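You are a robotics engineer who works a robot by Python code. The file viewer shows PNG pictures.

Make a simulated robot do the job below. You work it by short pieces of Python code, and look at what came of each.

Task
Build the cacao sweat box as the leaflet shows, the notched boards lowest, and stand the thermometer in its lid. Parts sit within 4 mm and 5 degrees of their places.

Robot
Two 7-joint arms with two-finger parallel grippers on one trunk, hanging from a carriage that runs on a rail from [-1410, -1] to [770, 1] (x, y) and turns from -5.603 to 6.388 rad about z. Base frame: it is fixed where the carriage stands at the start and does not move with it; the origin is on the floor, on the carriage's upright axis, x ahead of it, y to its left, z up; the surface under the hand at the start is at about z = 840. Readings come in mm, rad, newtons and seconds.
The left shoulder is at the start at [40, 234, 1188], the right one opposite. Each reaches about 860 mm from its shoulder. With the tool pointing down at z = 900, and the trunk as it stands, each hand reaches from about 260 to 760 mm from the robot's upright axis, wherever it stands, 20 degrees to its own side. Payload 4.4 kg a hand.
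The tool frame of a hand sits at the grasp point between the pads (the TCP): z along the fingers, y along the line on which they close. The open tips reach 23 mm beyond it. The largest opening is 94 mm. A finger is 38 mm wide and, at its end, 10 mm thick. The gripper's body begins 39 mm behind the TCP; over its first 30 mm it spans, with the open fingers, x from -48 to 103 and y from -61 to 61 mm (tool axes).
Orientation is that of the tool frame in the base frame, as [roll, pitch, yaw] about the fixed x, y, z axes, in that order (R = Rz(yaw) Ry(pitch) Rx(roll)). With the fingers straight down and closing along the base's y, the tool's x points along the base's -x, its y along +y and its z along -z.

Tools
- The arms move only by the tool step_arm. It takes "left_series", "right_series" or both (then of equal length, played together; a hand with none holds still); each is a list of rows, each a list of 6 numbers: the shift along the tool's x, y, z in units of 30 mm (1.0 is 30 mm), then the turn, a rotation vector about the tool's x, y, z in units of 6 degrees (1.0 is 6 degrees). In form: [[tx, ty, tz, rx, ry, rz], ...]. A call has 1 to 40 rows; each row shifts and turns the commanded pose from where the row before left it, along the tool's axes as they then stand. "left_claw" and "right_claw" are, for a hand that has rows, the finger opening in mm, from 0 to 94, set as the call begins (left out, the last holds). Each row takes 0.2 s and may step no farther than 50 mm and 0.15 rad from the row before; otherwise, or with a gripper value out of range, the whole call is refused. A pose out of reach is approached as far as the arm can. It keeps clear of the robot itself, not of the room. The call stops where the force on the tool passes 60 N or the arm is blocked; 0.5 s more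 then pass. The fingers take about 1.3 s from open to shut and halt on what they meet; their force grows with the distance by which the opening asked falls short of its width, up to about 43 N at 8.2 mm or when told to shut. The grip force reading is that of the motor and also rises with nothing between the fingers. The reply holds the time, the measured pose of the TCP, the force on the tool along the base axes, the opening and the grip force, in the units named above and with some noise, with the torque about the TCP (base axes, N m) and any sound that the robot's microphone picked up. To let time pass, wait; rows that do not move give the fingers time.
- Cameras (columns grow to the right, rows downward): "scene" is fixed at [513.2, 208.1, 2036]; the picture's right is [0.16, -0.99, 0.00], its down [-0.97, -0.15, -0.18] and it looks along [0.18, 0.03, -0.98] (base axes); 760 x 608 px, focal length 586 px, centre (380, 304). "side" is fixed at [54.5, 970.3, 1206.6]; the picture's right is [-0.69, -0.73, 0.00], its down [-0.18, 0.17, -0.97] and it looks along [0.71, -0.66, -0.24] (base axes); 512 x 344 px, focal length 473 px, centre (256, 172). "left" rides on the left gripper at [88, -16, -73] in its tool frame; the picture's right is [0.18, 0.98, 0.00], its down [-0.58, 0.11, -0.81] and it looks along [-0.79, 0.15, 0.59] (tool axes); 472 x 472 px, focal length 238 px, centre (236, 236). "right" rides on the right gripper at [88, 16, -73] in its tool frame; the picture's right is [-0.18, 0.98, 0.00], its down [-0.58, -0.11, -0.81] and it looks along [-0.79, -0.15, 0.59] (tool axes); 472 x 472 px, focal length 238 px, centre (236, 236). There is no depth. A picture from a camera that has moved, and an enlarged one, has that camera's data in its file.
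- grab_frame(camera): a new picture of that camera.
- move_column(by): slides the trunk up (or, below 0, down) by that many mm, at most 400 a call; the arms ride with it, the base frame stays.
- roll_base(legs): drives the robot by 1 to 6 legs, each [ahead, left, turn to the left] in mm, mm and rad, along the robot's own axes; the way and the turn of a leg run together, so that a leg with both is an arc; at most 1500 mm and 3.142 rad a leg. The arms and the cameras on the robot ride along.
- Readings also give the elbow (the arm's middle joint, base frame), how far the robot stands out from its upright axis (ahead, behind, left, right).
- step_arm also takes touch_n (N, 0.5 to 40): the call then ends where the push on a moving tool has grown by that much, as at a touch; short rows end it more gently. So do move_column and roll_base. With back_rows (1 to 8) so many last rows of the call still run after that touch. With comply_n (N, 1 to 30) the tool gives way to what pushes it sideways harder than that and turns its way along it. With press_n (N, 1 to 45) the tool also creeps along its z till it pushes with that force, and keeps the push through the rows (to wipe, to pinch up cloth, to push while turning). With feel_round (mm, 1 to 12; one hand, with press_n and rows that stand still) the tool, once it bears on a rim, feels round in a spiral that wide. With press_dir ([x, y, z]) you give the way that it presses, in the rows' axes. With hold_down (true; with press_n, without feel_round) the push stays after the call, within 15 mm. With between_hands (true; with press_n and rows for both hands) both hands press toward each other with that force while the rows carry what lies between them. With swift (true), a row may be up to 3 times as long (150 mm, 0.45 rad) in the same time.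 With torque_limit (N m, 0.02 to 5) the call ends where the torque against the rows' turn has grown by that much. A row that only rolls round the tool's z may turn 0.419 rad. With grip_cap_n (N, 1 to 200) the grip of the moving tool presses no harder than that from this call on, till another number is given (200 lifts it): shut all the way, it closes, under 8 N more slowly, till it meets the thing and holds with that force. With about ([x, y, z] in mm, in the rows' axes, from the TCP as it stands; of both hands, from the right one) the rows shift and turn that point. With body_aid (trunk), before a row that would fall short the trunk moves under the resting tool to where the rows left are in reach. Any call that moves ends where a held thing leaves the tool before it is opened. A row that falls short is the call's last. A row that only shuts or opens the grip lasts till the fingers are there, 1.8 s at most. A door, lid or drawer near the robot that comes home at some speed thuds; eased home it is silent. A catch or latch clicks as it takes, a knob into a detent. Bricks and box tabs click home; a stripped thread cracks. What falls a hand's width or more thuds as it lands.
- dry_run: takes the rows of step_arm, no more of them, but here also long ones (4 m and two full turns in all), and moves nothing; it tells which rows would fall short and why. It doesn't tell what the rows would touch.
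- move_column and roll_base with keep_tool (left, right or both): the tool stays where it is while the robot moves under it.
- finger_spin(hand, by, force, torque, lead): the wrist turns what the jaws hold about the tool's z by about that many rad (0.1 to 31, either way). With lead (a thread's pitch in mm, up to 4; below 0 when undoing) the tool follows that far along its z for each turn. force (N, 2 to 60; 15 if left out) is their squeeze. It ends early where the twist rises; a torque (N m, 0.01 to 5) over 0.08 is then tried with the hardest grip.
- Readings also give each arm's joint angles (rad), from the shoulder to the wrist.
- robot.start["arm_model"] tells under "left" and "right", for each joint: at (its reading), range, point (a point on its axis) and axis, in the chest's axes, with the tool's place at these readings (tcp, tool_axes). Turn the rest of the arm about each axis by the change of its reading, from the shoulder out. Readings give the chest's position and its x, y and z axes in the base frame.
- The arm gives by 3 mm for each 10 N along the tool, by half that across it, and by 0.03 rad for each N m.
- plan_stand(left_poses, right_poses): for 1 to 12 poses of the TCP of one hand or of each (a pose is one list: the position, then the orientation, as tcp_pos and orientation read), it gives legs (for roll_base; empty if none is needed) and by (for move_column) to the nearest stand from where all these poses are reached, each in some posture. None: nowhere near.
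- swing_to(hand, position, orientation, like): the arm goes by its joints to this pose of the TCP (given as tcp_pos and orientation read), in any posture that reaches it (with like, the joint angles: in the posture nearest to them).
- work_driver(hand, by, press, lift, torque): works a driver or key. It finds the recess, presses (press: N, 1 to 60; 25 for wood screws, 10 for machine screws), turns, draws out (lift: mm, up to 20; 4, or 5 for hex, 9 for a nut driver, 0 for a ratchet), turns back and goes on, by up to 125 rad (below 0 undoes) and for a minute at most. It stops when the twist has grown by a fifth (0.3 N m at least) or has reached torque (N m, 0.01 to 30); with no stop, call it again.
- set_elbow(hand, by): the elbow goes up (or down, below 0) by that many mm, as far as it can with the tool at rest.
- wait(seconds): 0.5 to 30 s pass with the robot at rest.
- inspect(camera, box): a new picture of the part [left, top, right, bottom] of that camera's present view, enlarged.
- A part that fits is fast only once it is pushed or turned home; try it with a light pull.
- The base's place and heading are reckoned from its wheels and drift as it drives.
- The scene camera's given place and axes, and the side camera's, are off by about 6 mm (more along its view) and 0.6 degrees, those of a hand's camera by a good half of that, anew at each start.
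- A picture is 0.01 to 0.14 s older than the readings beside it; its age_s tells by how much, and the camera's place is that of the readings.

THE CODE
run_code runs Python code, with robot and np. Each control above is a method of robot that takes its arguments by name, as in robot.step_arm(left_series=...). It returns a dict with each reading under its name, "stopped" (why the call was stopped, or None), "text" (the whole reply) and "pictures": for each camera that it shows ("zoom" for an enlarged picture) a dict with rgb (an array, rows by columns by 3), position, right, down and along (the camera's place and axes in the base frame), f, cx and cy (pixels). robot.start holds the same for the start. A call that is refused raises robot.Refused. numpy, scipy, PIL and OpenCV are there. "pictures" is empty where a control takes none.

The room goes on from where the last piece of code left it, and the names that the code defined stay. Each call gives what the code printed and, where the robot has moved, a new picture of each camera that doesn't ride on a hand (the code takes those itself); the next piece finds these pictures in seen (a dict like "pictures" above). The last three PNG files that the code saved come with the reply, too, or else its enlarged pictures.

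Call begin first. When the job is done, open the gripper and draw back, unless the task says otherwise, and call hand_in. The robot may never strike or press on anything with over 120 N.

Request:
begin()

```text
The code runs in /workdir/runs/start0.
time_s: 0.0
left_tcp_pos: [293.0, 437.8, 1197.5]
left_orientation: [-3.14, 0.0, 3.141]
left_wrist_force: [-0.3, 0.2, -0.2]
left_torque: [-0.03, 0.0, -0.01]
left_finger_gap: 94.0
left_grip_force: 0.0
left_joint angles: [0.518, 1.887, -0.131, 2.229, 2.04, -1.71, 0.588]
left_elbow: [10.5, 591.2, 1302.2]
right_tcp_pos: [620.1, 10.0, 1138.4]
right_orientation: [3.141, 0.0, -3.142]
right_wrist_force: [-0.4, 0.1, -0.5]
right_torque: [0.04, 0.0, 0.02]
right_finger_gap: 93.8
right_grip_force: 0.1
right_joint angles: [1.742, 0.084, -1.531, 1.03, -1.452, 1.705, -2.185]
right_elbow: [407.9, -235.0, 1252.8]
trunk travel left (down, up): [-325.0, 445.0]
robot x, y, heading: [2.5, -3.8, 0.001]
stands out: [675.0, 94.0, 672.0, 306.0]
chest position: [-0.2, 0.5, 1187.3]
chest axes: [[1.0, 0.0, 0.0], [0.0, 1.0, 0.0], [0.0, 0.0, 1.0]]
at 0 s; pictures: scene, side
```

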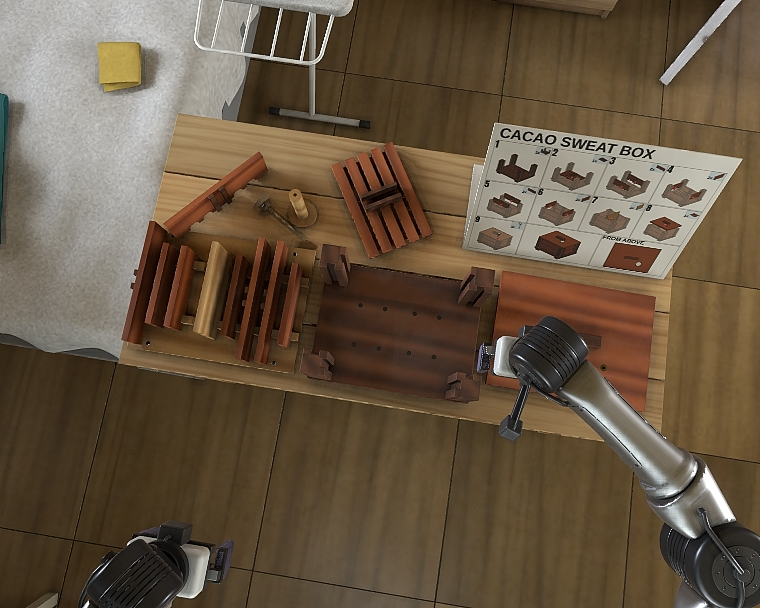

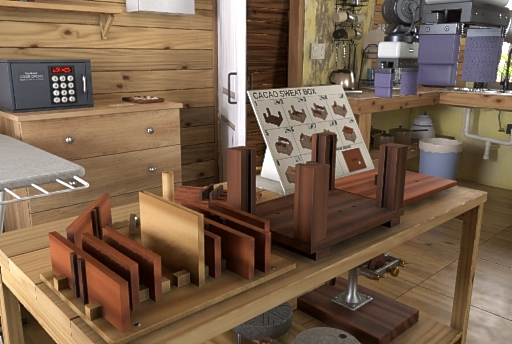

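```python
from PIL import Image
import os, json
print(os.getcwd())
print(robot.start.keys())
print(robot.start['arm_model'])
def save(p,name):
    Image.fromarray(np.asarray(p['rgb']).astype(np.uint8)).save(name)
r=robot.inspect(camera='scene',box=[455,110,755,290])
print(r['pictures'].keys(), r['pictures']['zoom']['rgb'].shape)
save(r['pictures']['zoom'],'leaf.png')
r=robot.inspect(camera='scene',box=[110,130,330,390])
save(r['pictures']['zoom'],'rack.png')
r=robot.inspect(camera='scene',box=[285,130,515,420])
save(r['pictures']['zoom'],'base.png')
```

```text
/workdir/runs/start0
dict_keys(['stopped', 'text', 'time_s', 'left_tcp_pos', 'left_orientation', 'left_wrist_force', 'left_torque', 'left_finger_gap', 'left_grip_force', 'left_joint angles', 'left_elbow', 'right_tcp_pos', 'right_orientation', 'right_wrist_force', 'right_torque', 'right_finger_gap', 'right_grip_force', 'right_joint angles', 'right_elbow', 'trunk travel left (down, up)', 'robot x, y, heading', 'stands out', 'chest position', 'chest axes', 'pictures', 'arm_model'])
{'left': {'at': [0.51836, 1.88618, -0.1302, 2.22809, 2.04046, -1.71007, 0.58818], 'range': [[-1.15192, 2.96706], [-0.40143, 2.56563], [-2.56563, 2.56563], [0.03491, 2.51327], [-2.86234, 2.86234], [-2.00713, 2.00713], [-3.00197, 3.00197]], 'point': [[40.0, 161.4, 0.0], [40.0, 234.4, 0.0], [22.7, 341.2, 30.3], [11.3, 591.6, 112.9], [110.9, 558.8, 141.4], [293.4, 437.3, 172.3], [293.4, 437.2, 117.3]], 'axis': [[0.0, -1.0, 0.0], [0.8686, 0.0, 0.4955], [0.1537, -0.9507, -0.2694], [0.3543, 0.3075, -0.8831], [-0.8241, 0.549, -0.1395], [-0.5544, -0.8322, 0.0003], [-0.0004, 0.0006, 1.0]], 'slides': [False, False, False, False, False, False, False], 'tcp': [293.4, 437.2, 10.3], 'tool_axes': [[-1.0, -0.0005, -0.0004], [-0.0005, 1.0, -0.0006], [0.0004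, -0.0006, -1.0]]}, 'right': {'at': [1.74201, 0.08325, -1.53013, 1.02905, -1.45194, 1.70519, -2.18463], 'range': [[-1.15192, 2.96706], [-0.40143, 2.56563], [-2.56563, 2.56563], [0.03491, 2.51327], [-2.86234, 2.86234], [-2.00713, 2.00713], [-3.00197, 3.00197]], 'point': [[40.0, -161.4, 0.0], [40.0, -234.3, 0.0], [150.3, -243.7, 19.1], [410.1, -234.3, 65.3], [494.6, -168.2, 82.9], [620.9, 11.1, 112.6], [620.9, 11.1, 57.6]], 'axis': [[0.0, -1.0, 0.0], [0.1703, 0.0, -0.9854], [0.982, -0.0831, 0.1697], [-0.1735, -0.0406, 0.984], [0.5705, 0.8103, 0.134], [-0.8177, 0.5757, 0.0001], [-0.0001, 0.0001, -1.0]], 'slides': [False, False, False, False, False, False, False], 'tcp': [620.9, 11.1, -49.4], 'tool_axes': [[-1.0, -0.0004, 0.0001], [-0.0004, 1.0, 0.0001], [-0.0001, 0.0001, -1.0]]}}
dict_keys(['zoom']) (608, 760, 3)
at 0 s; pictures: leaf.png, rack.png, base.png
```

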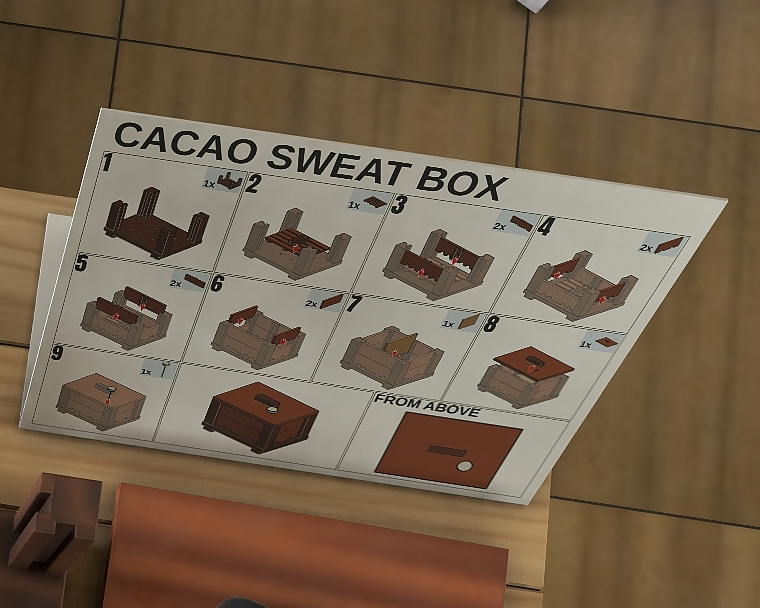

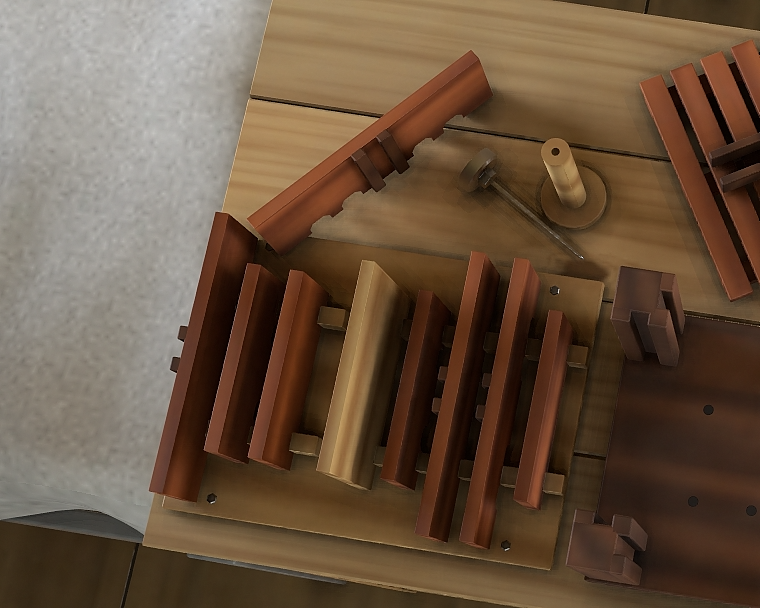

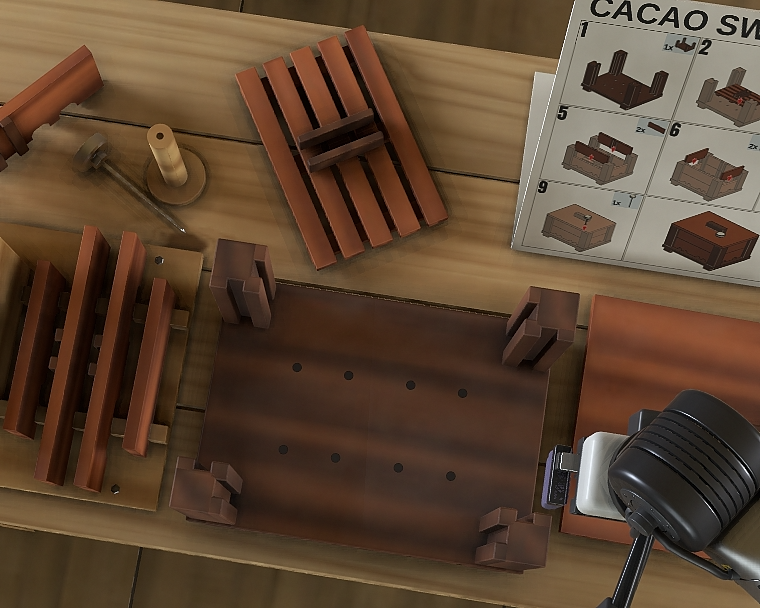

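```python
r=robot.inspect(camera='scene',box=[485,135,615,239])
save(r['pictures']['zoom'],'leaf1.png')
r=robot.inspect(camera='scene',box=[595,150,725,254])
save(r['pictures']['zoom'],'leaf2.png')
r=robot.inspect(camera='scene',box=[465,180,595,284])
save(r['pictures']['zoom'],'leaf3.png')
print({k:v for k,v in r['pictures']['zoom'].items() if k!='rgb'})
```

```text
{'position': array([ 513.2,  208.1, 2036. ]), 'right': array([ 0.1555, -0.9878,  0.    ]), 'down': array([-0.9716, -0.153 , -0.1805]), 'along': array([ 0.1783,  0.0281, -0.9836]), 'f': 3426.7, 'cx': -496.9, 'cy': 724.9, 'age_s': 0.105}
at 0 s; pictures: leaf1.png, leaf2.png, leaf3.png
```

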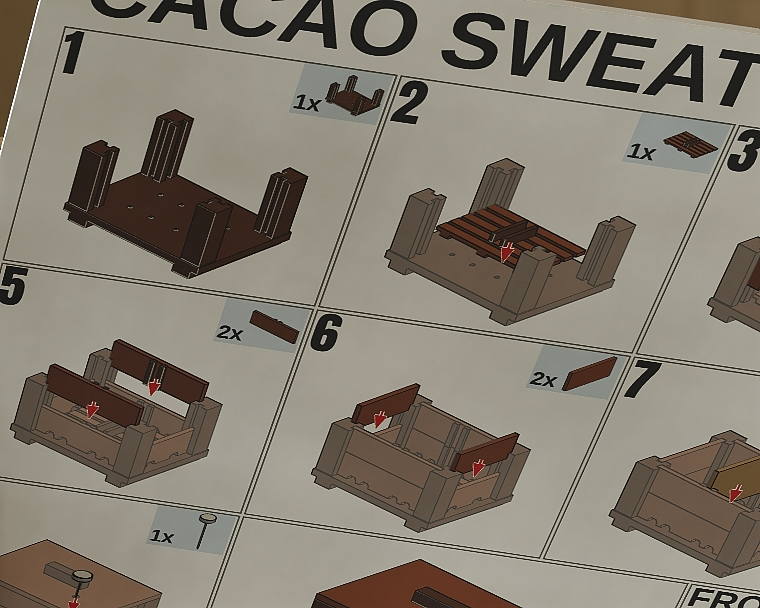

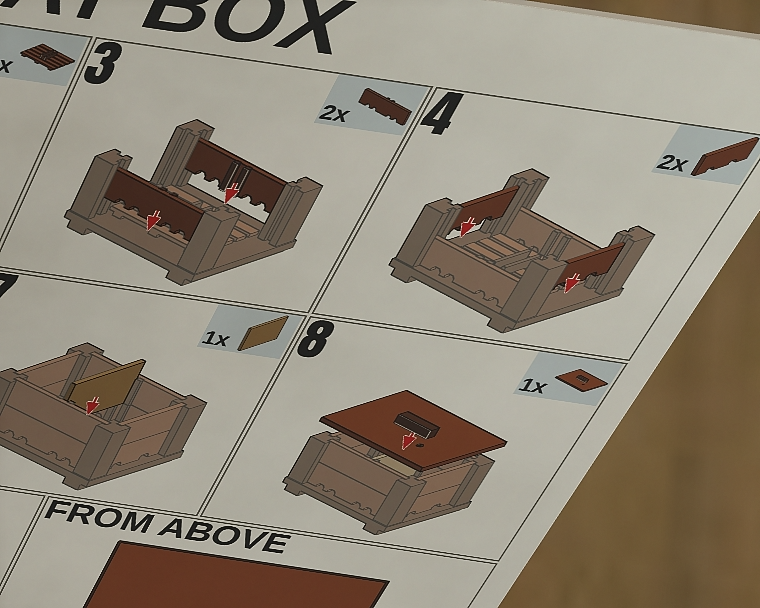

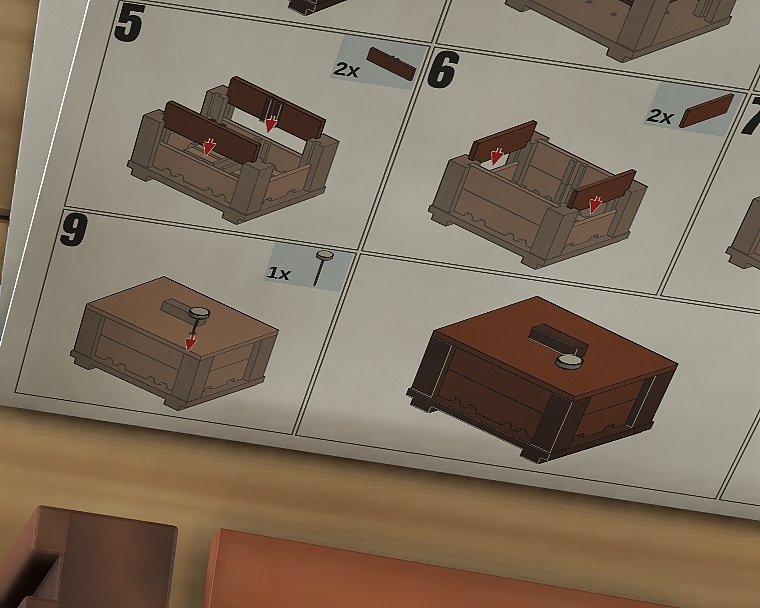

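```python
r=robot.inspect(camera='side',box=[30,160,240,340])
save(r['pictures']['zoom'],'s1.png')
r=robot.inspect(camera='side',box=[210,110,470,290])
save(r['pictures']['zoom'],'s2.png')
r=robot.inspect(camera='scene',box=[570,205,700,309])
save(r['pictures']['zoom'],'leaf4.png')
```

```text
at 0 s; pictures: s1.png, s2.png, leaf4.png
```

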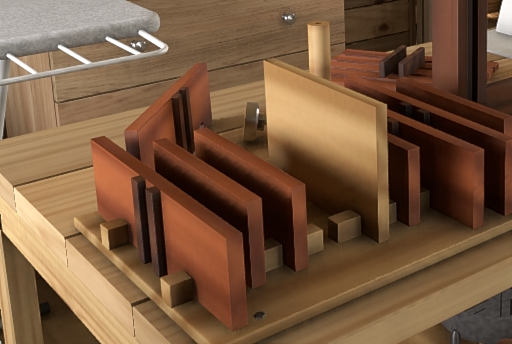

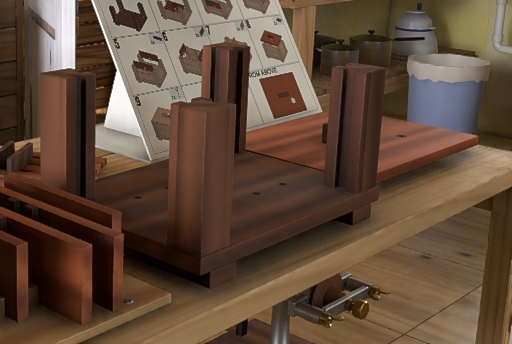

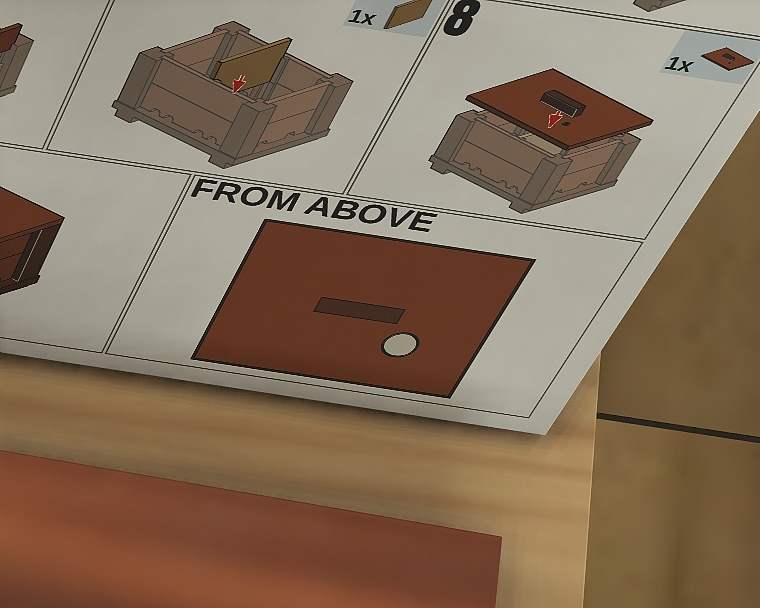

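```python
from scipy.spatial.transform import Rotation as Rot
import cv2
np.set_printoptions(precision=1,suppress=True,linewidth=160)
def ray(p,u,v):
    d=np.array(p['along'])+np.array(p['right'])*(u-p['cx'])/p['f']+np.array(p['down'])*(v-p['cy'])/p['f']
    return np.array(p['position'],float),d/np.linalg.norm(d)
def onz(p,u,v,z):
    o,d=ray(p,u,v); return o+d*(z-o[2])/d[2]
def proj(p,X):
    X=np.asarray(X,float)-np.array(p['position'])
    z=X@np.array(p['along'])
    return np.stack([p['cx']+p['f']*(X@np.array(p['right']))/z,p['cy']+p['f']*(X@np.array(p['down']))/z],-1)
def tri(obs):
    A=np.zeros((3,3));b=np.zeros(3);rs=[]
    for p,u,v in obs:
        o,d=ray(p,u,v);M=np.eye(3)-np.outer(d,d);A+=M;b+=M@o;rs.append((o,M))
    X=np.linalg.solve(A,b)
    return X,[round(float(np.linalg.norm(M@(X-o))),2) for o,M in rs]
S0=robot.start['pictures']['scene'];D0=robot.start['pictures']['side']
print(tri([(S0,121,363),(D0,120,343)]))
# post tops
print('near-left post',tri([(S0,314,365),(D0,312,166)]))
print('near-right post',tri([(S0,460,388),(D0,394,146)]))
print('far-left post',tri([(S0,333,253),(D0,241,149)]))
print('far-right post',tri([(S0,481,276),(D0,324,134)]))
print('stand top',tri([(S0,295,194),(D0,168,172)]))
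for n,(u,v) in dict(tNL=(121,363),tFL=(179,114),tNR=(660,445),lidFL=(501,271),lidFR=(656,296),grate=(381,199),therm=(263,206),tip=(311,240)).items():
    print(n,onz(S0,u,v,825))
```

```text
(array([530.9, 739.7, 863.5]), [6.59, 6.59])
near-left post (array([ 577.3,  336.7, 1011.4]), [3.89, 3.89])
near-right post (array([ 574.1,   77.8, 1014. ]), [0.17, 0.17])
far-left post (array([ 776.9,  334.7, 1013.5]), [1.14, 1.14])
far-right post (array([ 775.4,   65.7, 1014. ]), [1.8, 1.8])
stand top (array([896.9, 435.3, 959.2]), [0.49, 0.49])
tNL [527.4 751.1 825. ]
tFL [1089.1  753.3  825. ]
tNR [ 535.4 -358.6  825. ]
lidFL [843.    0.1 825. ]
lidFR [ 840.  -328.8  825. ]
grate [962.1 276.6 825. ]
therm [906.6 526.7 825. ]
tip [847.5 410.5 825. ]
at 0 s; pictures: none, as the robot has not moved
```

```python
for c in ['left','right']:
    r=robot.grab_frame(camera=c); p=r['pictures'][c]; save(p,c+'.png'); print({k:v for k,v in p.items() if k!='rgb'})
print(r['text'])
```

```text
{'position': array([ 204.3,  420.8, 1271.2]), 'right': array([-0.2,  1. , -0. ]), 'down': array([0.6, 0.1, 0.8]), 'along': array([ 0.8,  0.1, -0.6]), 'f': 237.5, 'cx': 236.0, 'cy': 236.0, 'age_s': 0.053}
{'position': array([ 533.4,   27.6, 1211.9]), 'right': array([0.2, 1. , 0. ]), 'down': array([ 0.6, -0.1,  0.8]), 'along': array([ 0.8, -0.1, -0.6]), 'f': 237.5, 'cx': 236.0, 'cy': 236.0, 'age_s': 0.038}
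taken
at 0 s; pictures: left.png, right.png
```

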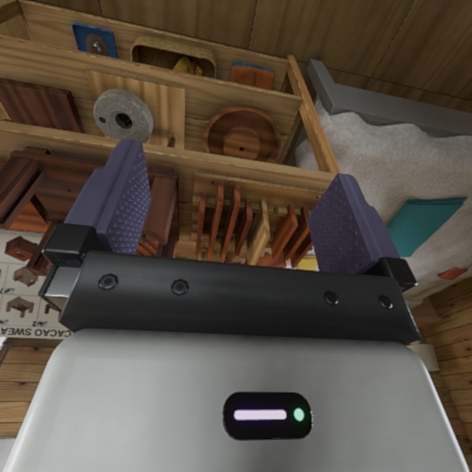

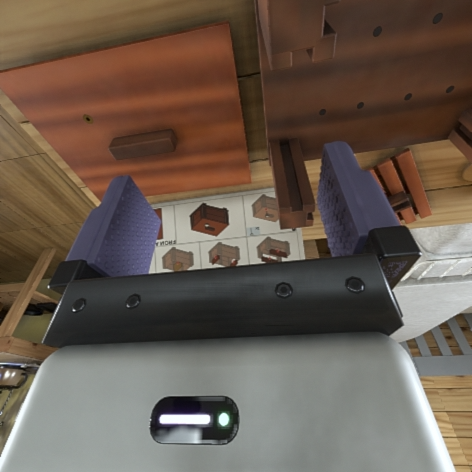

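```python
last={}
def Rof(o): return Rot.from_euler('xyz',o).as_matrix()
def eul(R): return Rot.from_matrix(R).as_euler('xyz').tolist()
def Rz(a): return Rot.from_euler('z',a,degrees=True).as_matrix()
def Rx(a): return Rot.from_euler('x',a,degrees=True).as_matrix()
def Ry(a): return Rot.from_euler('y',a,degrees=True).as_matrix()
RD=np.diag([-1.,1,-1])
def down(yaw=0): return Rz(yaw)@RD     # yaw 0: camera on the robot's side, looking toward +x
def upd(r):
    if 'left_tcp_pos' in r: last.clear(); last.update({k:v for k,v in r.items() if k!='pictures'})
    return r
upd(robot.start)
def pose(h,r=None):
    r=r or last
    return np.array(r[h+'_tcp_pos'],float),Rof(r[h+'_orientation'])
r=robot.grab_frame(camera='left'); print(r.keys())
P=[]
for i in range(6):
    r=upd(robot.wait(seconds=0.5)); P.append(list(r['left_tcp_pos'])+list(np.array(r['left_orientation'])*1000)+list(r['robot x, y, heading']))
print(np.array(P))
print(r['text'])
def P6(p,R): return [float(x) for x in p]+eul(R)
print(robot.plan_stand(left_poses=[P6([575,205,950],down(-90)),P6([775,205,950],down(90)),P6([675,70,950],down(0)),P6([675,335,950],down(0)),P6([660,700,920],down(0)),P6([660,400,920],down(0)),P6([575,205,1120],down(-90))])['text'])
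print(robot.plan_stand(left_poses=[P6([575,205,950],down(-90)),P6([775,205,950],down(90)),P6([675,70,950],down(0)),P6([660,700,920],down(0)),P6([890,590,900],down(-55)),P6([940,275,870],down(25)),P6([575,205,1120],down(-90))])['text'])
```

```text
dict_keys(['stopped', 'text', 'taken', 'pictures'])
[[  293.    437.8  1197.5 -3140.      0.   3141.      2.5    -3.8     0. ]
 [  293.    437.8  1197.5 -3140.      0.   3141.      2.5    -3.8     0. ]
 [  293.    437.8  1197.5 -3140.      0.   3141.      2.5    -3.8     0. ]
 [  293.    437.8  1197.5 -3140.      0.   3141.      2.5    -3.8     0. ]
 [  293.    437.8  1197.5 -3140.      0.   3141.      2.5    -3.8     0. ]
 [  293.    437.8  1197.5 -3140.      0.   3141.      2.5    -3.8     0. ]]
time_s: 3.1
left_tcp_pos: [293.0, 437.8, 1197.5]
left_orientation: [-3.14, 0.0, 3.141]
left_wrist_force: [-0.3, -0.5, 0.2]
left_mean force: [-0.34, -0.08, -0.05]
left_torque: [0.01, -0.01, 0.0]
left_finger_gap: 94.0
left_grip_force: 0.0
left_joint angles: [0.518, 1.887, -0.131, 2.229, 2.04, -1.71, 0.588]
left_elbow: [10.5, 591.2, 1302.2]
right_tcp_pos: [620.1, 10.0, 1138.4]
right_orientation: [3.141, 0.0, -3.142]
right_wrist_force: [0.7, 0.7, 0.9]
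right_mean force: [-0.39, 0.13, 0.1]
right_torque: [0.01, -0.03, 0.0]
right_finger_gap: 93.8
right_grip_force: 0.1
right_joint angles: [1.742, 0.084, -1.531, 1.03, -1.452, 1.705, -2.185]
right_elbow: [407.9, -235.0, 1252.8]
trunk travel left (down, up): [-325.0, 445.0]
robot x, y, heading: [2.5, -3.8, 0.001]
stands out: [675.0, 94.0, 672.0, 306.0]
chest position: [-0.2, 0.5, 1187.3]
chest axes: [[1.0, 0.0, 0.0], [0.0, 1.0, 0.0], [0.0, 0.0, 1.0]]
legs: [[224.2, 0.2, 0.0]]
by: 0.0
legs: [[299.2, 0.3, 0.0], [0.0, 0.0, -0.262]]
by: -300.0
at 3 s; pictures: scene, side
```

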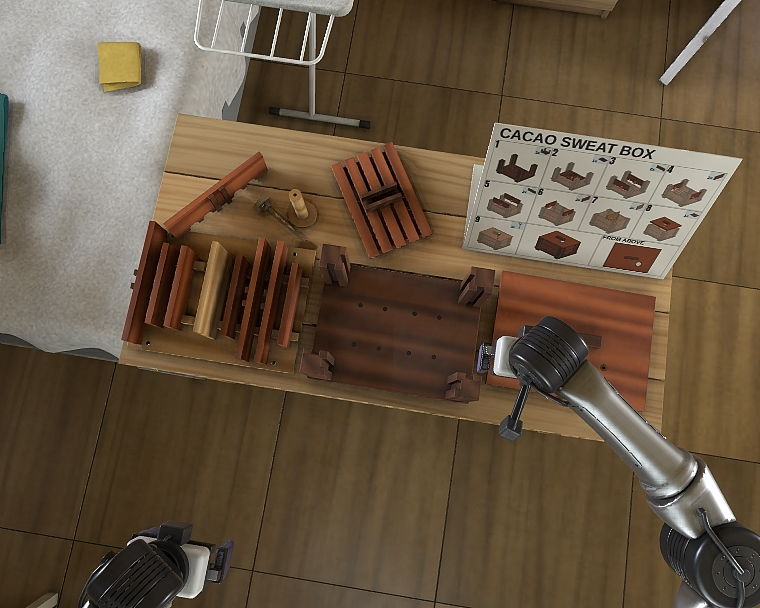

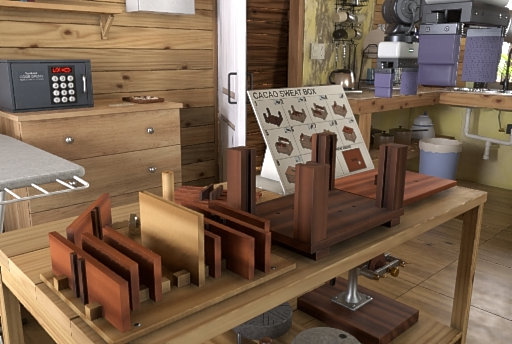

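```python
cmd={h:pose(h) for h in ['left','right']}
cmd['left']=(cmd['left'][0],down(0)); cmd['right']=(cmd['right'][0],down(0))
def sync(h): cmd[h]=pose(h)
def mkrows(p,R,wps,step=25,astep=6.5,smooth=True):
    rows=[]
    for (p1,R1) in wps:
        p1=np.asarray(p1,float)
        rv=Rot.from_matrix(R.T@R1).as_rotvec()
        n=max(1,int(np.ceil(max(np.linalg.norm(p1-p)/step,np.degrees(np.linalg.norm(rv))/astep)-1e-6)))
        ss=np.linspace(0,1,n+1)
        if smooth and n>=3:
            w=np.array([0.35,0.7]+[1]*(n-1)+[0.7,0.35]); ss=np.r_[0,np.cumsum(w)/w.sum()]
        p0,R0=p.copy(),R.copy()
        for s in ss[1:]:
            pn=p0+(p1-p0)*s; Rn=R0@Rot.from_rotvec(rv*s).as_matrix()
            t=R.T@(pn-p)/30; w_=np.degrees(Rot.from_matrix(R.T@Rn).as_rotvec())/6
            rows.append([float(x) for x in np.r_[t,w_]]); p,R=pn,Rn
    return rows,p,R
def yawof(R): return np.degrees(np.arctan2(-R[0,1],R[1,1]))
def show(h,r=None):
    r=r or last
    p,R=pose(h,r)
    e=np.degrees(Rot.from_matrix(R@cmd[h][1].T).as_rotvec())
    print(h,'pos',p,'err',p-cmd[h][0],'rerr',np.round(e,2).tolist(),'yaw %.1f'%yawof(R),'F',r.get(h+'_mean force',r[h+'_wrist_force']),'T',r[h+'_torque'],'gap',r[h+'_finger_gap'],'grip',r[h+'_grip_force'],'stop',r['stopped'])
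def extra(r):
    ks=set(robot.start.keys())
    e={k:v for k,v in r.items() if k not in ks and 'mean force' not in k}
    if e: print('   extra:',e)
def path(h,wps,claw=None,step=25,astep=6.5,hold=0,quiet=False,smooth=True,**kw):
    rows,p,R=mkrows(*cmd[h],wps,step,astep,smooth)
    rows+= [[0.]*6]*hold
    for i in range(0,len(rows),40):
        a={h+'_series':rows[i:i+40]}
        if claw is not None and i==0: a[h+'_claw']=claw
        r=upd(robot.step_arm(**a,**kw))
        extra(r)
        if r['stopped']: break
    cmd[h]=(p,R)
    if not quiet or r['stopped']: show(h)
    if r['stopped'] or np.linalg.norm(pose(h)[0]-p)>6:
        print('!! resync'); sync(h)
    return r
def go(h,p=None,R=None,**kw):
    return path(h,[(cmd[h][0] if p is None else p,cmd[h][1] if R is None else R)],**kw)
def rel(h,d,**kw): return go(h,cmd[h][0]+np.array(d,float),**kw)
def dry(h,wps,step=25):
    rows,_,_=mkrows(*cmd[h],wps,step=45,astep=8,smooth=False)
    if len(rows)>40: rows,_,_=mkrows(*cmd[h],wps,step=150,astep=25,smooth=False)
    r=robot.dry_run(**{h+'_series':rows}); print(len(rows),'rows:',r['text']); return r
dry('right',[([400,-300,1200],down(0))])
r=go('right',[400,-300,1200]); print(r['text']); print(r['pictures'].keys())
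```

```text
9 rows: every row is in reach
   extra: {"right joints allow a turn about the tool's z of": [5.061, -0.873]}
right pos [ 399.8 -299.5 1201.7] err [-0.2  0.5  1.7] rerr [0.03, -0.0, -0.02] yaw -0.0 F [0.0, 0.1, 0.2] T [0.01, -0.04, -0.01] gap 93.8 grip 0.1 stop None
time_s: 7.3
left_tcp_pos: [293.0, 437.7, 1197.4]
left_orientation: [-3.14, 0.0, 3.141]
left_wrist_force: [-0.4, -1.0, -0.3]
left_torque: [-0.02, -0.02, 0.0]
left_finger_gap: 94.0
left_grip_force: 0.0
left_joint angles: [0.524, 1.885, -0.14, 2.231, 2.037, -1.707, 0.588]
left_elbow: [13.2, 594.6, 1304.3]
right_tcp_pos: [399.8, -299.5, 1201.7]
right_orientation: [3.141, 0.0, -3.142]
right_wrist_force: [0.0, 0.1, 0.2]
right_torque: [0.01, -0.04, -0.01]
right_finger_gap: 93.8
right_grip_force: 0.1
right_joint angles: [1.859, 1.1, -1.377, 2.101, -1.216, 1.883, -2.07]
right_elbow: [226.7, -554.7, 1250.8]
right joints allow a turn about the tool's z of: [5.061, -0.873]
trunk travel left (down, up): [-325.0, 445.0]
robot x, y, heading: [2.5, -3.8, 0.001]
stands out: [452.0, 94.0, 673.0, 627.0]
chest position: [-0.5, -0.0, 1191.0]
chest axes: [[1.0, 0.0, 0.0], [0.0, 1.0, -0.0001], [0.0, 0.0001, 1.0]]
dict_keys([])
at 7 s; pictures: scene, side
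```

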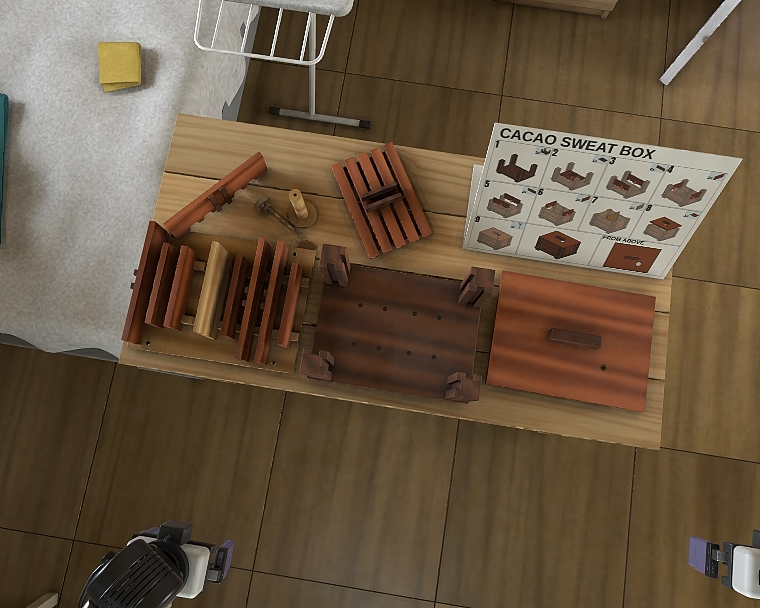

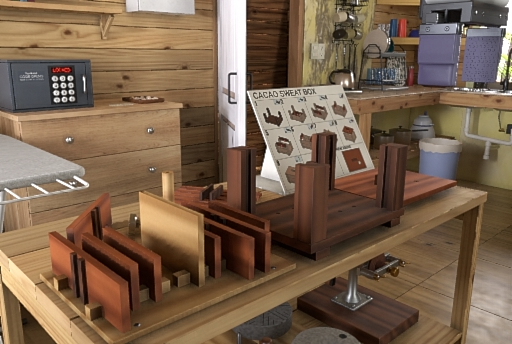

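```python
def zoom(cam,box,name=None):
    p=robot.inspect(camera=cam,box=[float(b) for b in box])['pictures']['zoom']
    if name: save(p,name)
    return p
Zbase=zoom('scene',[295,240,505,408],'zbase.png')
Zlid=zoom('scene',[475,255,675,415],'zlid.png')
Zrack=zoom('scene',[115,215,315,375],'zrack.png')
```

```text
at 7 s; pictures: zbase.png, zlid.png, zrack.png
```

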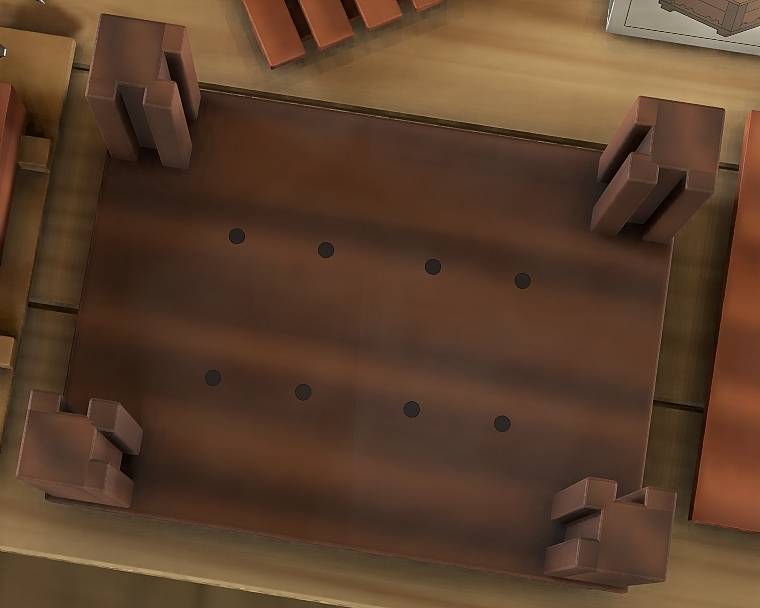

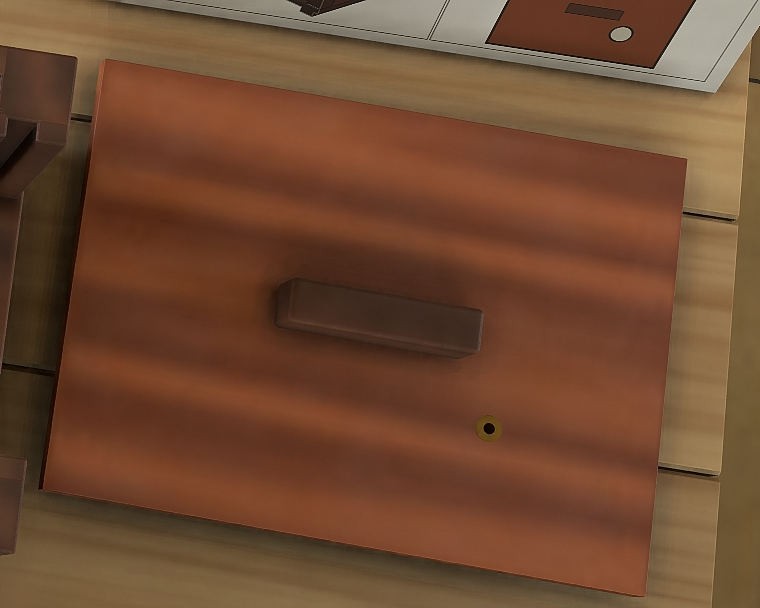

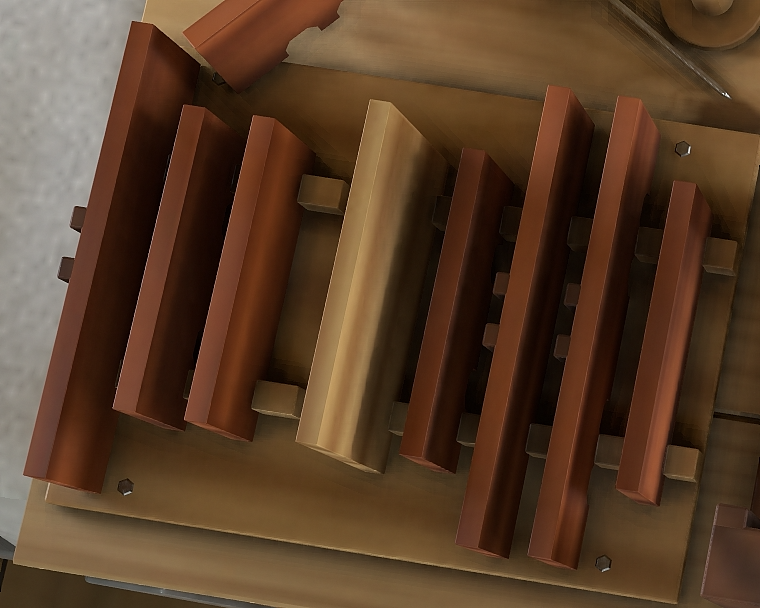

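```python
def grab(c,name=None):
    p=robot.grab_frame(camera=c)['pictures'][c]
    if name: save(p,name)
    return p
Rv=Ry(-25)@RD
dry('left',[([470,520,1000],Rv)])
r=go('left',[470,520,1000],Rv)
print(r['left_joint angles'],r['left_elbow'])
p=grab('left','l.png')
print(proj(p,[[580,400,855],[580,700,855],[780,400,855],[780,700,855]]))
```

```text
7 rows: every row is in reach
   extra: {"left joints allow a turn about the tool's z of": [3.316, -2.618]}
left pos [ 472.   520.4 1001.2] err [2.  0.4 1.2] rerr [0.19, 0.19, 0.05] yaw 0.1 F [0.1, -0.3, -0.4] T [-0.04, -0.01, 0.01] gap 94.0 grip 0.0 stop None
[0.407, 1.461, -0.442, 1.887, 1.3, -1.168, 0.394] [86.2, 605.6, 1151.9]
[[108.9  92.8]
 [381.  143.4]
 [147.7 178.8]
 [304.6 200.4]]
at 11 s; pictures: scene, side, l.png
```

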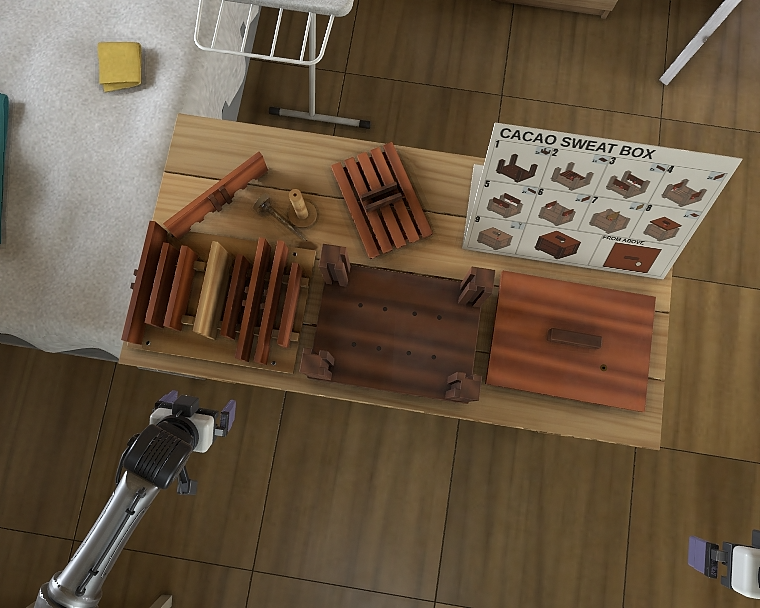

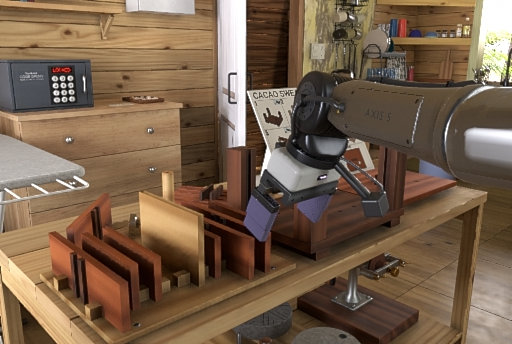

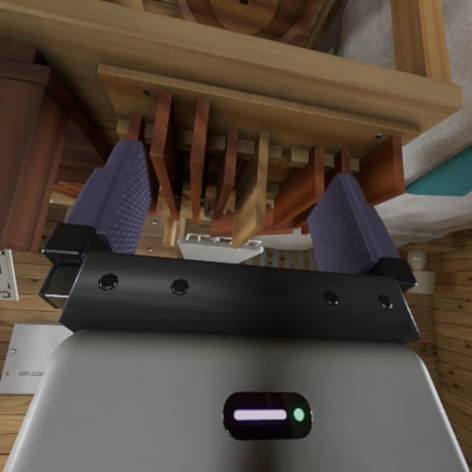

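```python
def flip(p):
    q=dict(p); q['rgb']=np.ascontiguousarray(np.asarray(p['rgb'])[::-1,::-1]); H,W=q['rgb'].shape[:2]
    q['right']=-np.array(p['right']); q['down']=-np.array(p['down']); q['cx']=W-p['cx']; q['cy']=H-p['cy']; return q
def bright(a,g=0.6): return (255*(np.asarray(a)/255.)**g).astype(np.uint8)
def zoomat(cam,X,half,name=None,g=0.7,fl=True):
    p=grab(cam); u,v=proj(p,X); H,W=np.asarray(p['rgb']).shape[:2]
    hv=half*H/W
    u=np.clip(u,half,W-half); v=np.clip(v,hv,H-hv)
    z=zoom(cam,[u-half,v-hv,u+half,v+hv])
    if fl and cam in('left','right'): z=flip(z)
    if name: Image.fromarray(bright(z['rgb'],g)).save(name)
    return z
Rv=Ry(-40)@RD
ims=[]
for y in [560,470,400]:
    go('left',[490,y,970],Rv)
    a=zoomat('left',[620,y+45,880],55); b=zoomat('left',[620,y-55,880],55)
    print(a['rgb'].shape)
    Image.fromarray(bright(np.hstack([a['rgb'],b['rgb']]))).save(f'v{y}.png')
```

```text
extra: {"left joints allow a turn about the tool's z of": [3.316, -2.618]}
left pos [491.2 559.8 970.1] err [ 1.2 -0.2  0.1] rerr [0.03, -0.22, -0.01] yaw -0.0 F [-0.8, 0.0, 0.4] T [0.01, -0.04, -0.03] gap 94.0 grip 0.0 stop None
(472, 472, 3)
   extra: {"left joints allow a turn about the tool's z of": [3.665, -5.411]}
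left pos [489.7 469.1 970.5] err [-0.3 -0.9  0.5] rerr [0.03, -0.22, -0.01] yaw -0.0 F [-0.7, 0.6, -0.4] T [0.01, -0.03, 0.03] gap 94.0 grip 0.0 stop None
(472, 472, 3)
   extra: {"left joints allow a turn about the tool's z of": [3.84, -3.84]}
left pos [490.8 398.5 970.3] err [ 0.8 -1.5  0.3] rerr [0.03, -0.22, -0.01] yaw -0.0 F [0.4, 0.3, 0.3] T [-0.01, 0.0, -0.04] gap 94.0 grip 0.0 stop None
(472, 472, 3)
at 16 s; pictures: scene, side, v560.png, v470.png, v400.png
```

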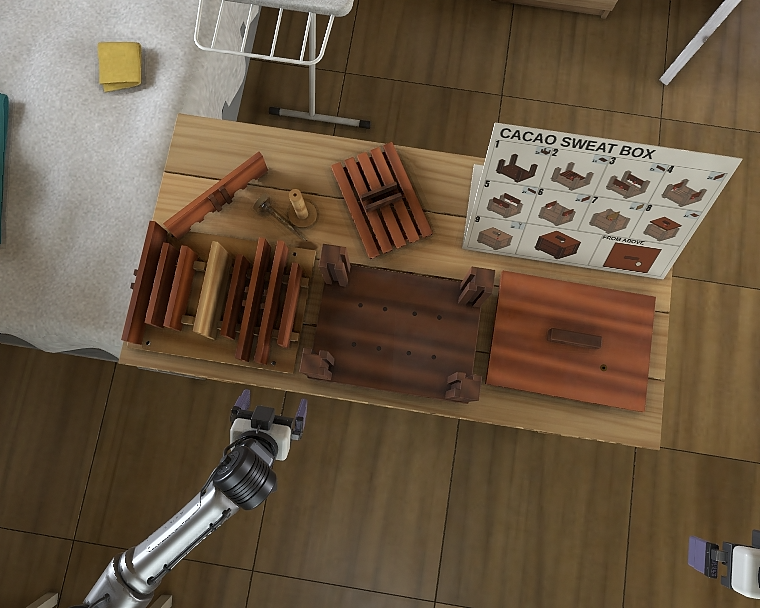

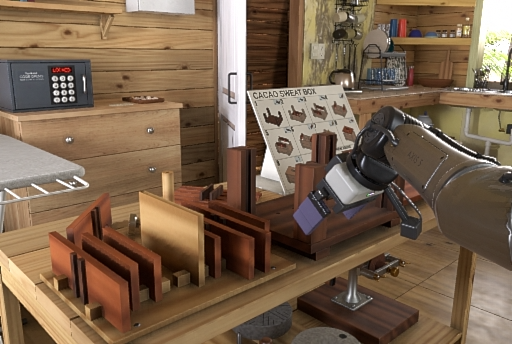

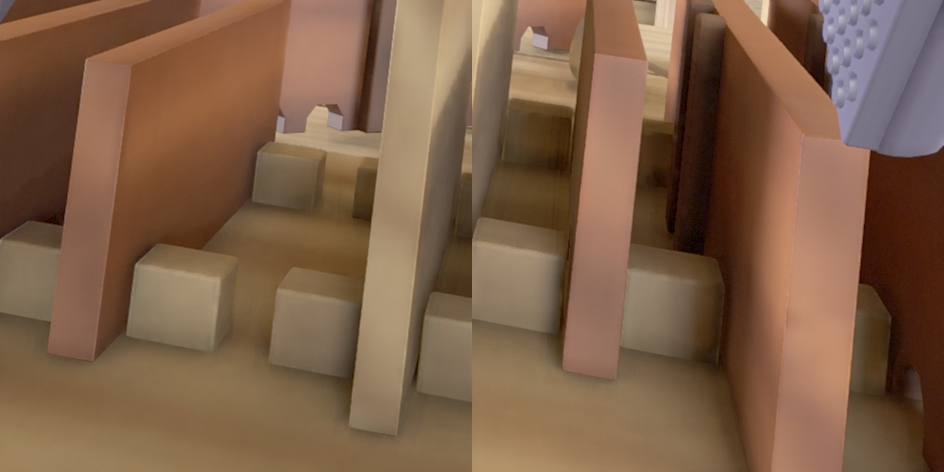

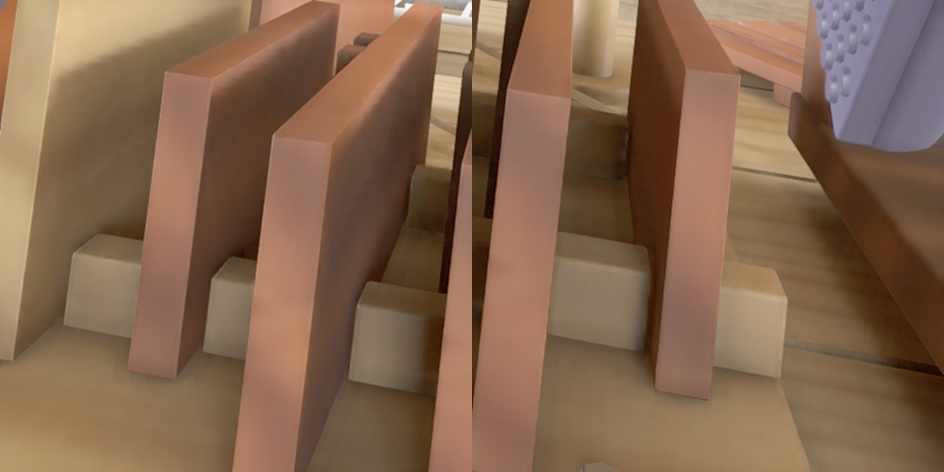

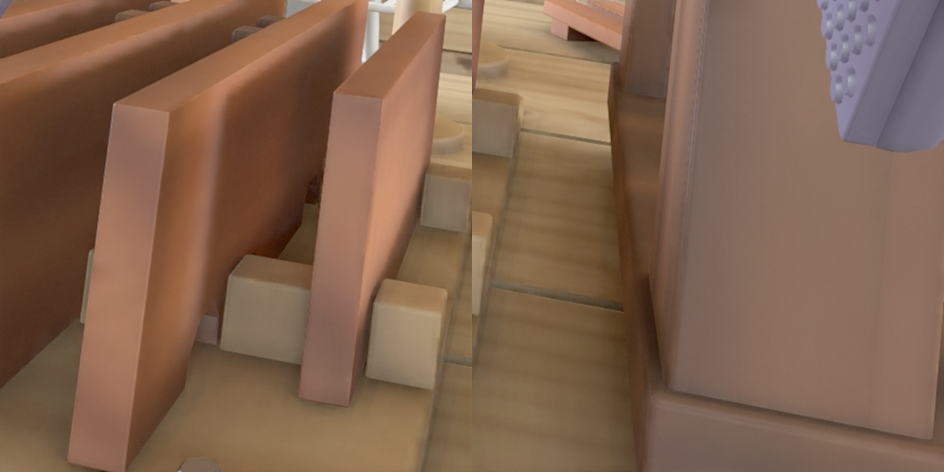

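```python
def extra(r):
    ks=set(robot.start.keys())
    e={k:v for k,v in r.items() if k not in ks and 'mean force' not in k and 'allow a turn' not in k}
    if e: print('   extra:',e)
path('left',[([430,400,1060],Ry(-20)@RD),([380,400,1160],down(0))])
go('right',[300,-420,1200])
def roll(legs,**kw):
    c0=np.array(last['chest position'])
    r=upd(robot.roll_base(legs=legs,**kw)); extra(r)
    print('base',r['robot x, y, heading'],'chest',r['chest position'],r['chest axes'][0],'stop',r['stopped'])
    for h in cmd:
        p,R=pose(h); 
        e=np.degrees(Rot.from_matrix(R@cmd[h][1].T).magnitude())
        cmd[h]=(p,cmd[h][1] if e<0.4 else R)
        show(h)
    return r
r=roll([[310,0,0]])
print(r['left_joint angles'],r['left_elbow'])
p=grab('left','l.png')
```

```text
left pos [ 379.9  398.9 1160.9] err [-0.1 -1.1  0.9] rerr [-0.21, 0.06, 0.03] yaw 0.0 F [0.1, -0.6, 1.5] T [0.0, 0.01, -0.05] gap 94.0 grip 0.0 stop None
right pos [ 300.8 -418.1 1200.2] err [0.8 1.9 0.2] rerr [0.03, 0.0, 0.09] yaw 0.1 F [-0.3, -0.4, -0.6] T [0.0, -0.02, 0.01] gap 93.8 grip 0.1 stop None
base [310.4, 2.0, -0.002] chest [313.5, 0.6, 1188.1] [1.0, -0.0001, 0.0024] stop None
left pos [ 693.8  400.5 1161.3] err [0. 0. 0.] rerr [-0.21, -0.06, -0.09] yaw -0.1 F [0.6, 0.4, 0.5] T [-0.01, 0.07, -0.01] gap 94.0 grip 0.1 stop None
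right pos [ 614.4 -418.6 1201. ] err [0. 0. 0.] rerr [0.03, -0.11, -0.02] yaw -0.0 F [0.1, 0.1, 0.3] T [0.01, 0.06, -0.03] gap 93.8 grip 0.1 stop None
[1.304, 1.318, -0.834, 2.112, 1.773, -2.009, 0.815] [467.5, 593.0, 1179.1]
at 24 s; pictures: scene, side, l.png
```

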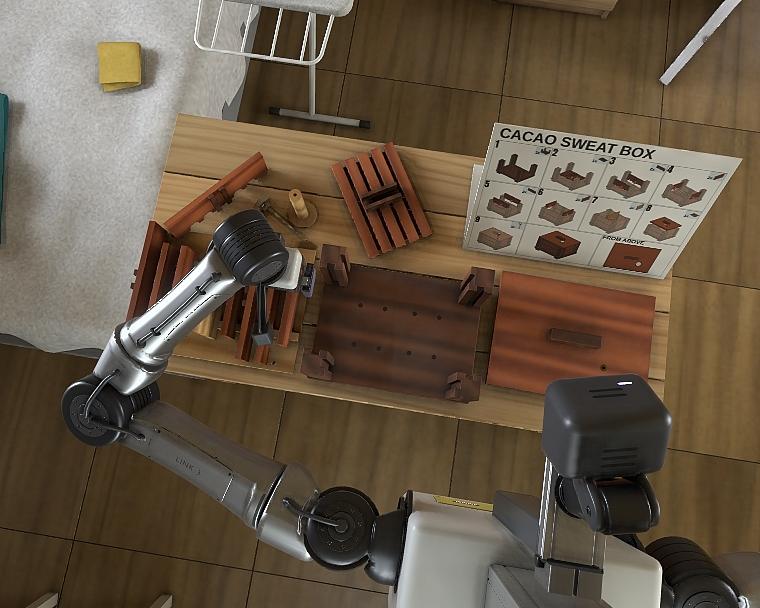

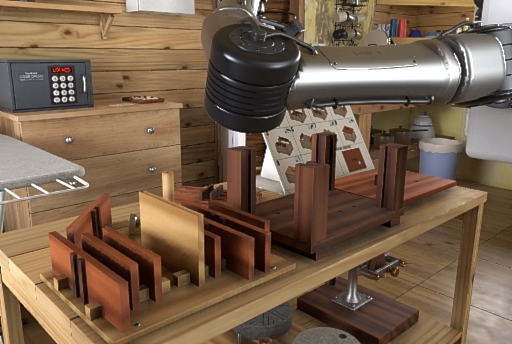

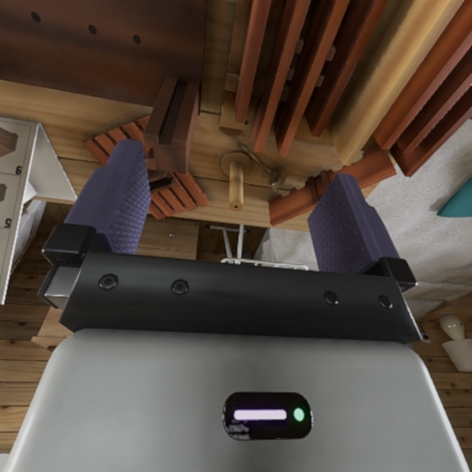

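```python
def column(by,**kw):
    r=upd(robot.move_column(by=by,**kw)); extra(r)
    print('chest',r['chest position'],'stop',r['stopped'])
    for h in cmd:
        p,R=pose(h); e=np.degrees(Rot.from_matrix(R@cmd[h][1].T).magnitude())
        cmd[h]=(p,cmd[h][1] if e<0.4 else R); show(h)
    return r
r=column(90)
dry('left',[([690,400,1120],down(0)),([680,220,1100],down(0)),([675,150,1100],down(-90)),([675,205,1100],down(0)),([675,260,1100],down(90)),([720,205,1100],down(170))])
dry('left',[([690,400,1120],down(0)),([940,275,1050],down(-56)),([940,275,870],down(-56))])
dry('left',[([690,400,1120],down(0)),([900,600,1050],down(-45)),([900,600,900],down(-45))])
```

```text
chest [311.1, 0.1, 1277.7] stop None
left pos [ 691.6  398.9 1250.6] err [0. 0. 0.] rerr [-0.21, 0.06, -0.09] yaw -0.1 F [-0.2, 0.1, 0.6] T [0.01, 0.01, 0.0] gap 94.0 grip 0.1 stop None
right pos [ 611.7 -417.6 1289.5] err [0. 0. 0.] rerr [0.03, -0.0, -0.02] yaw -0.0 F [0.0, -1.0, 0.1] T [-0.02, -0.02, 0.03] gap 93.8 grip 0.0 stop None
19 rows: left hand would fall short: row 16, 17, 18, 19 (row 16: joint 6, 7 at its end (1 is at the shoulder); short by 6.0 mm and 0.105 rad; another posture of the arm reaches the last pose; with body_aid the robot looks for a place from which the rows are in reach)
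14 rows: every row is in reach
14 rows: every row is in reach
at 25 s; pictures: scene, side
```

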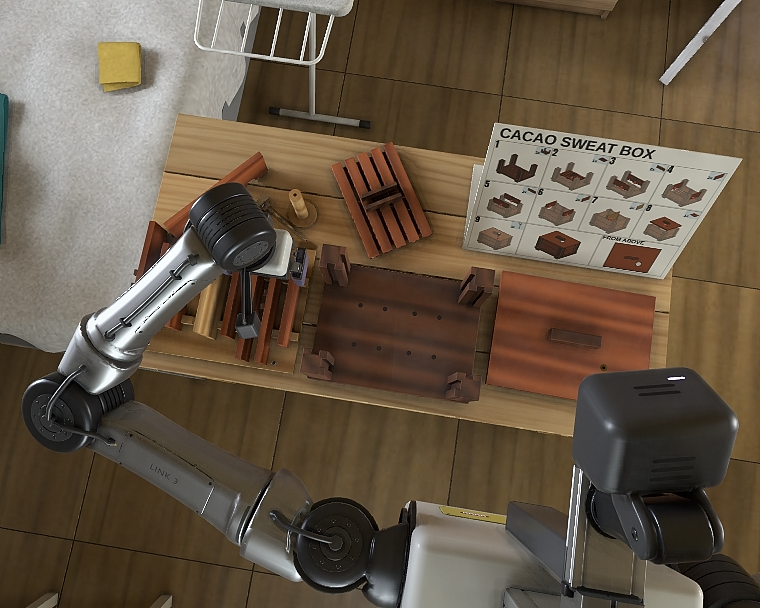

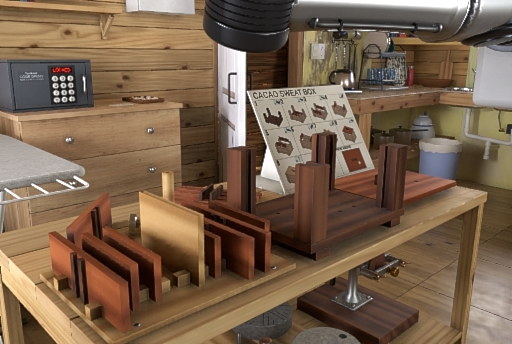

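```python
import time
def hires(cam,nrows=2):
    tiles=[];p0=None
    for j in range(nrows):
        row=[]
        for i in range(4):
            z=zoom(cam,[118*i,118*j,118*(i+1),118*(j+1)])
            if p0 is None: p0=dict(z)
            row.append(np.asarray(z['rgb']))
        tiles.append(np.hstack(row))
    p0['rgb']=np.vstack(tiles); p0['cam']=cam
    p0['tcp']=pose(cam)
    return p0
go('left',[690,400,1130],down(0))
go('left',[690,215,1090],down(0))
t=time.time()
V=[hires('left')]
print(time.time()-t,{k:v for k,v in V[0].items() if k!='rgb'})
Image.fromarray(bright(V[0]['rgb'],0.7)).save('h.png')
print(last['left_joint angles'],last['left_elbow'])
```

```text
left pos [ 689.7  401.2 1129.3] err [-0.3  1.2 -0.7] rerr [-0.21, 0.06, -0.09] yaw -0.1 F [-0.1, -0.3, -0.8] T [0.0, 0.02, 0.0] gap 94.0 grip 0.0 stop None
left pos [ 689.3  214.3 1089.4] err [-0.7 -0.7 -0.6] rerr [-0.21, -0.06, -0.09] yaw -0.1 F [0.1, 0.4, 0.0] T [0.0, 0.01, 0.01] gap 94.0 grip 0.1 stop None
10.678194284439087 {'position': array([ 601.1,  199.7, 1163.3]), 'right': array([-0.2,  1. , -0. ]), 'down': array([0.6, 0.1, 0.8]), 'along': array([ 0.8,  0.1, -0.6]), 'f': 950.1, 'cx': 944.0, 'cy': 944.0, 'age_s': 0.048, 'cam': 'left', 'tcp': (array([ 689.3,  214.3, 1089.4]), array([[-1.,  0.,  0.],
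       [ 0.,  1., -0.],
       [-0., -0., -1.]]))}
[1.141, 0.929, -1.152, 2.32, 1.428, -1.787, 1.321] [581.2, 517.2, 1186.2]
at 30 s; pictures: scene, side, h.png
```

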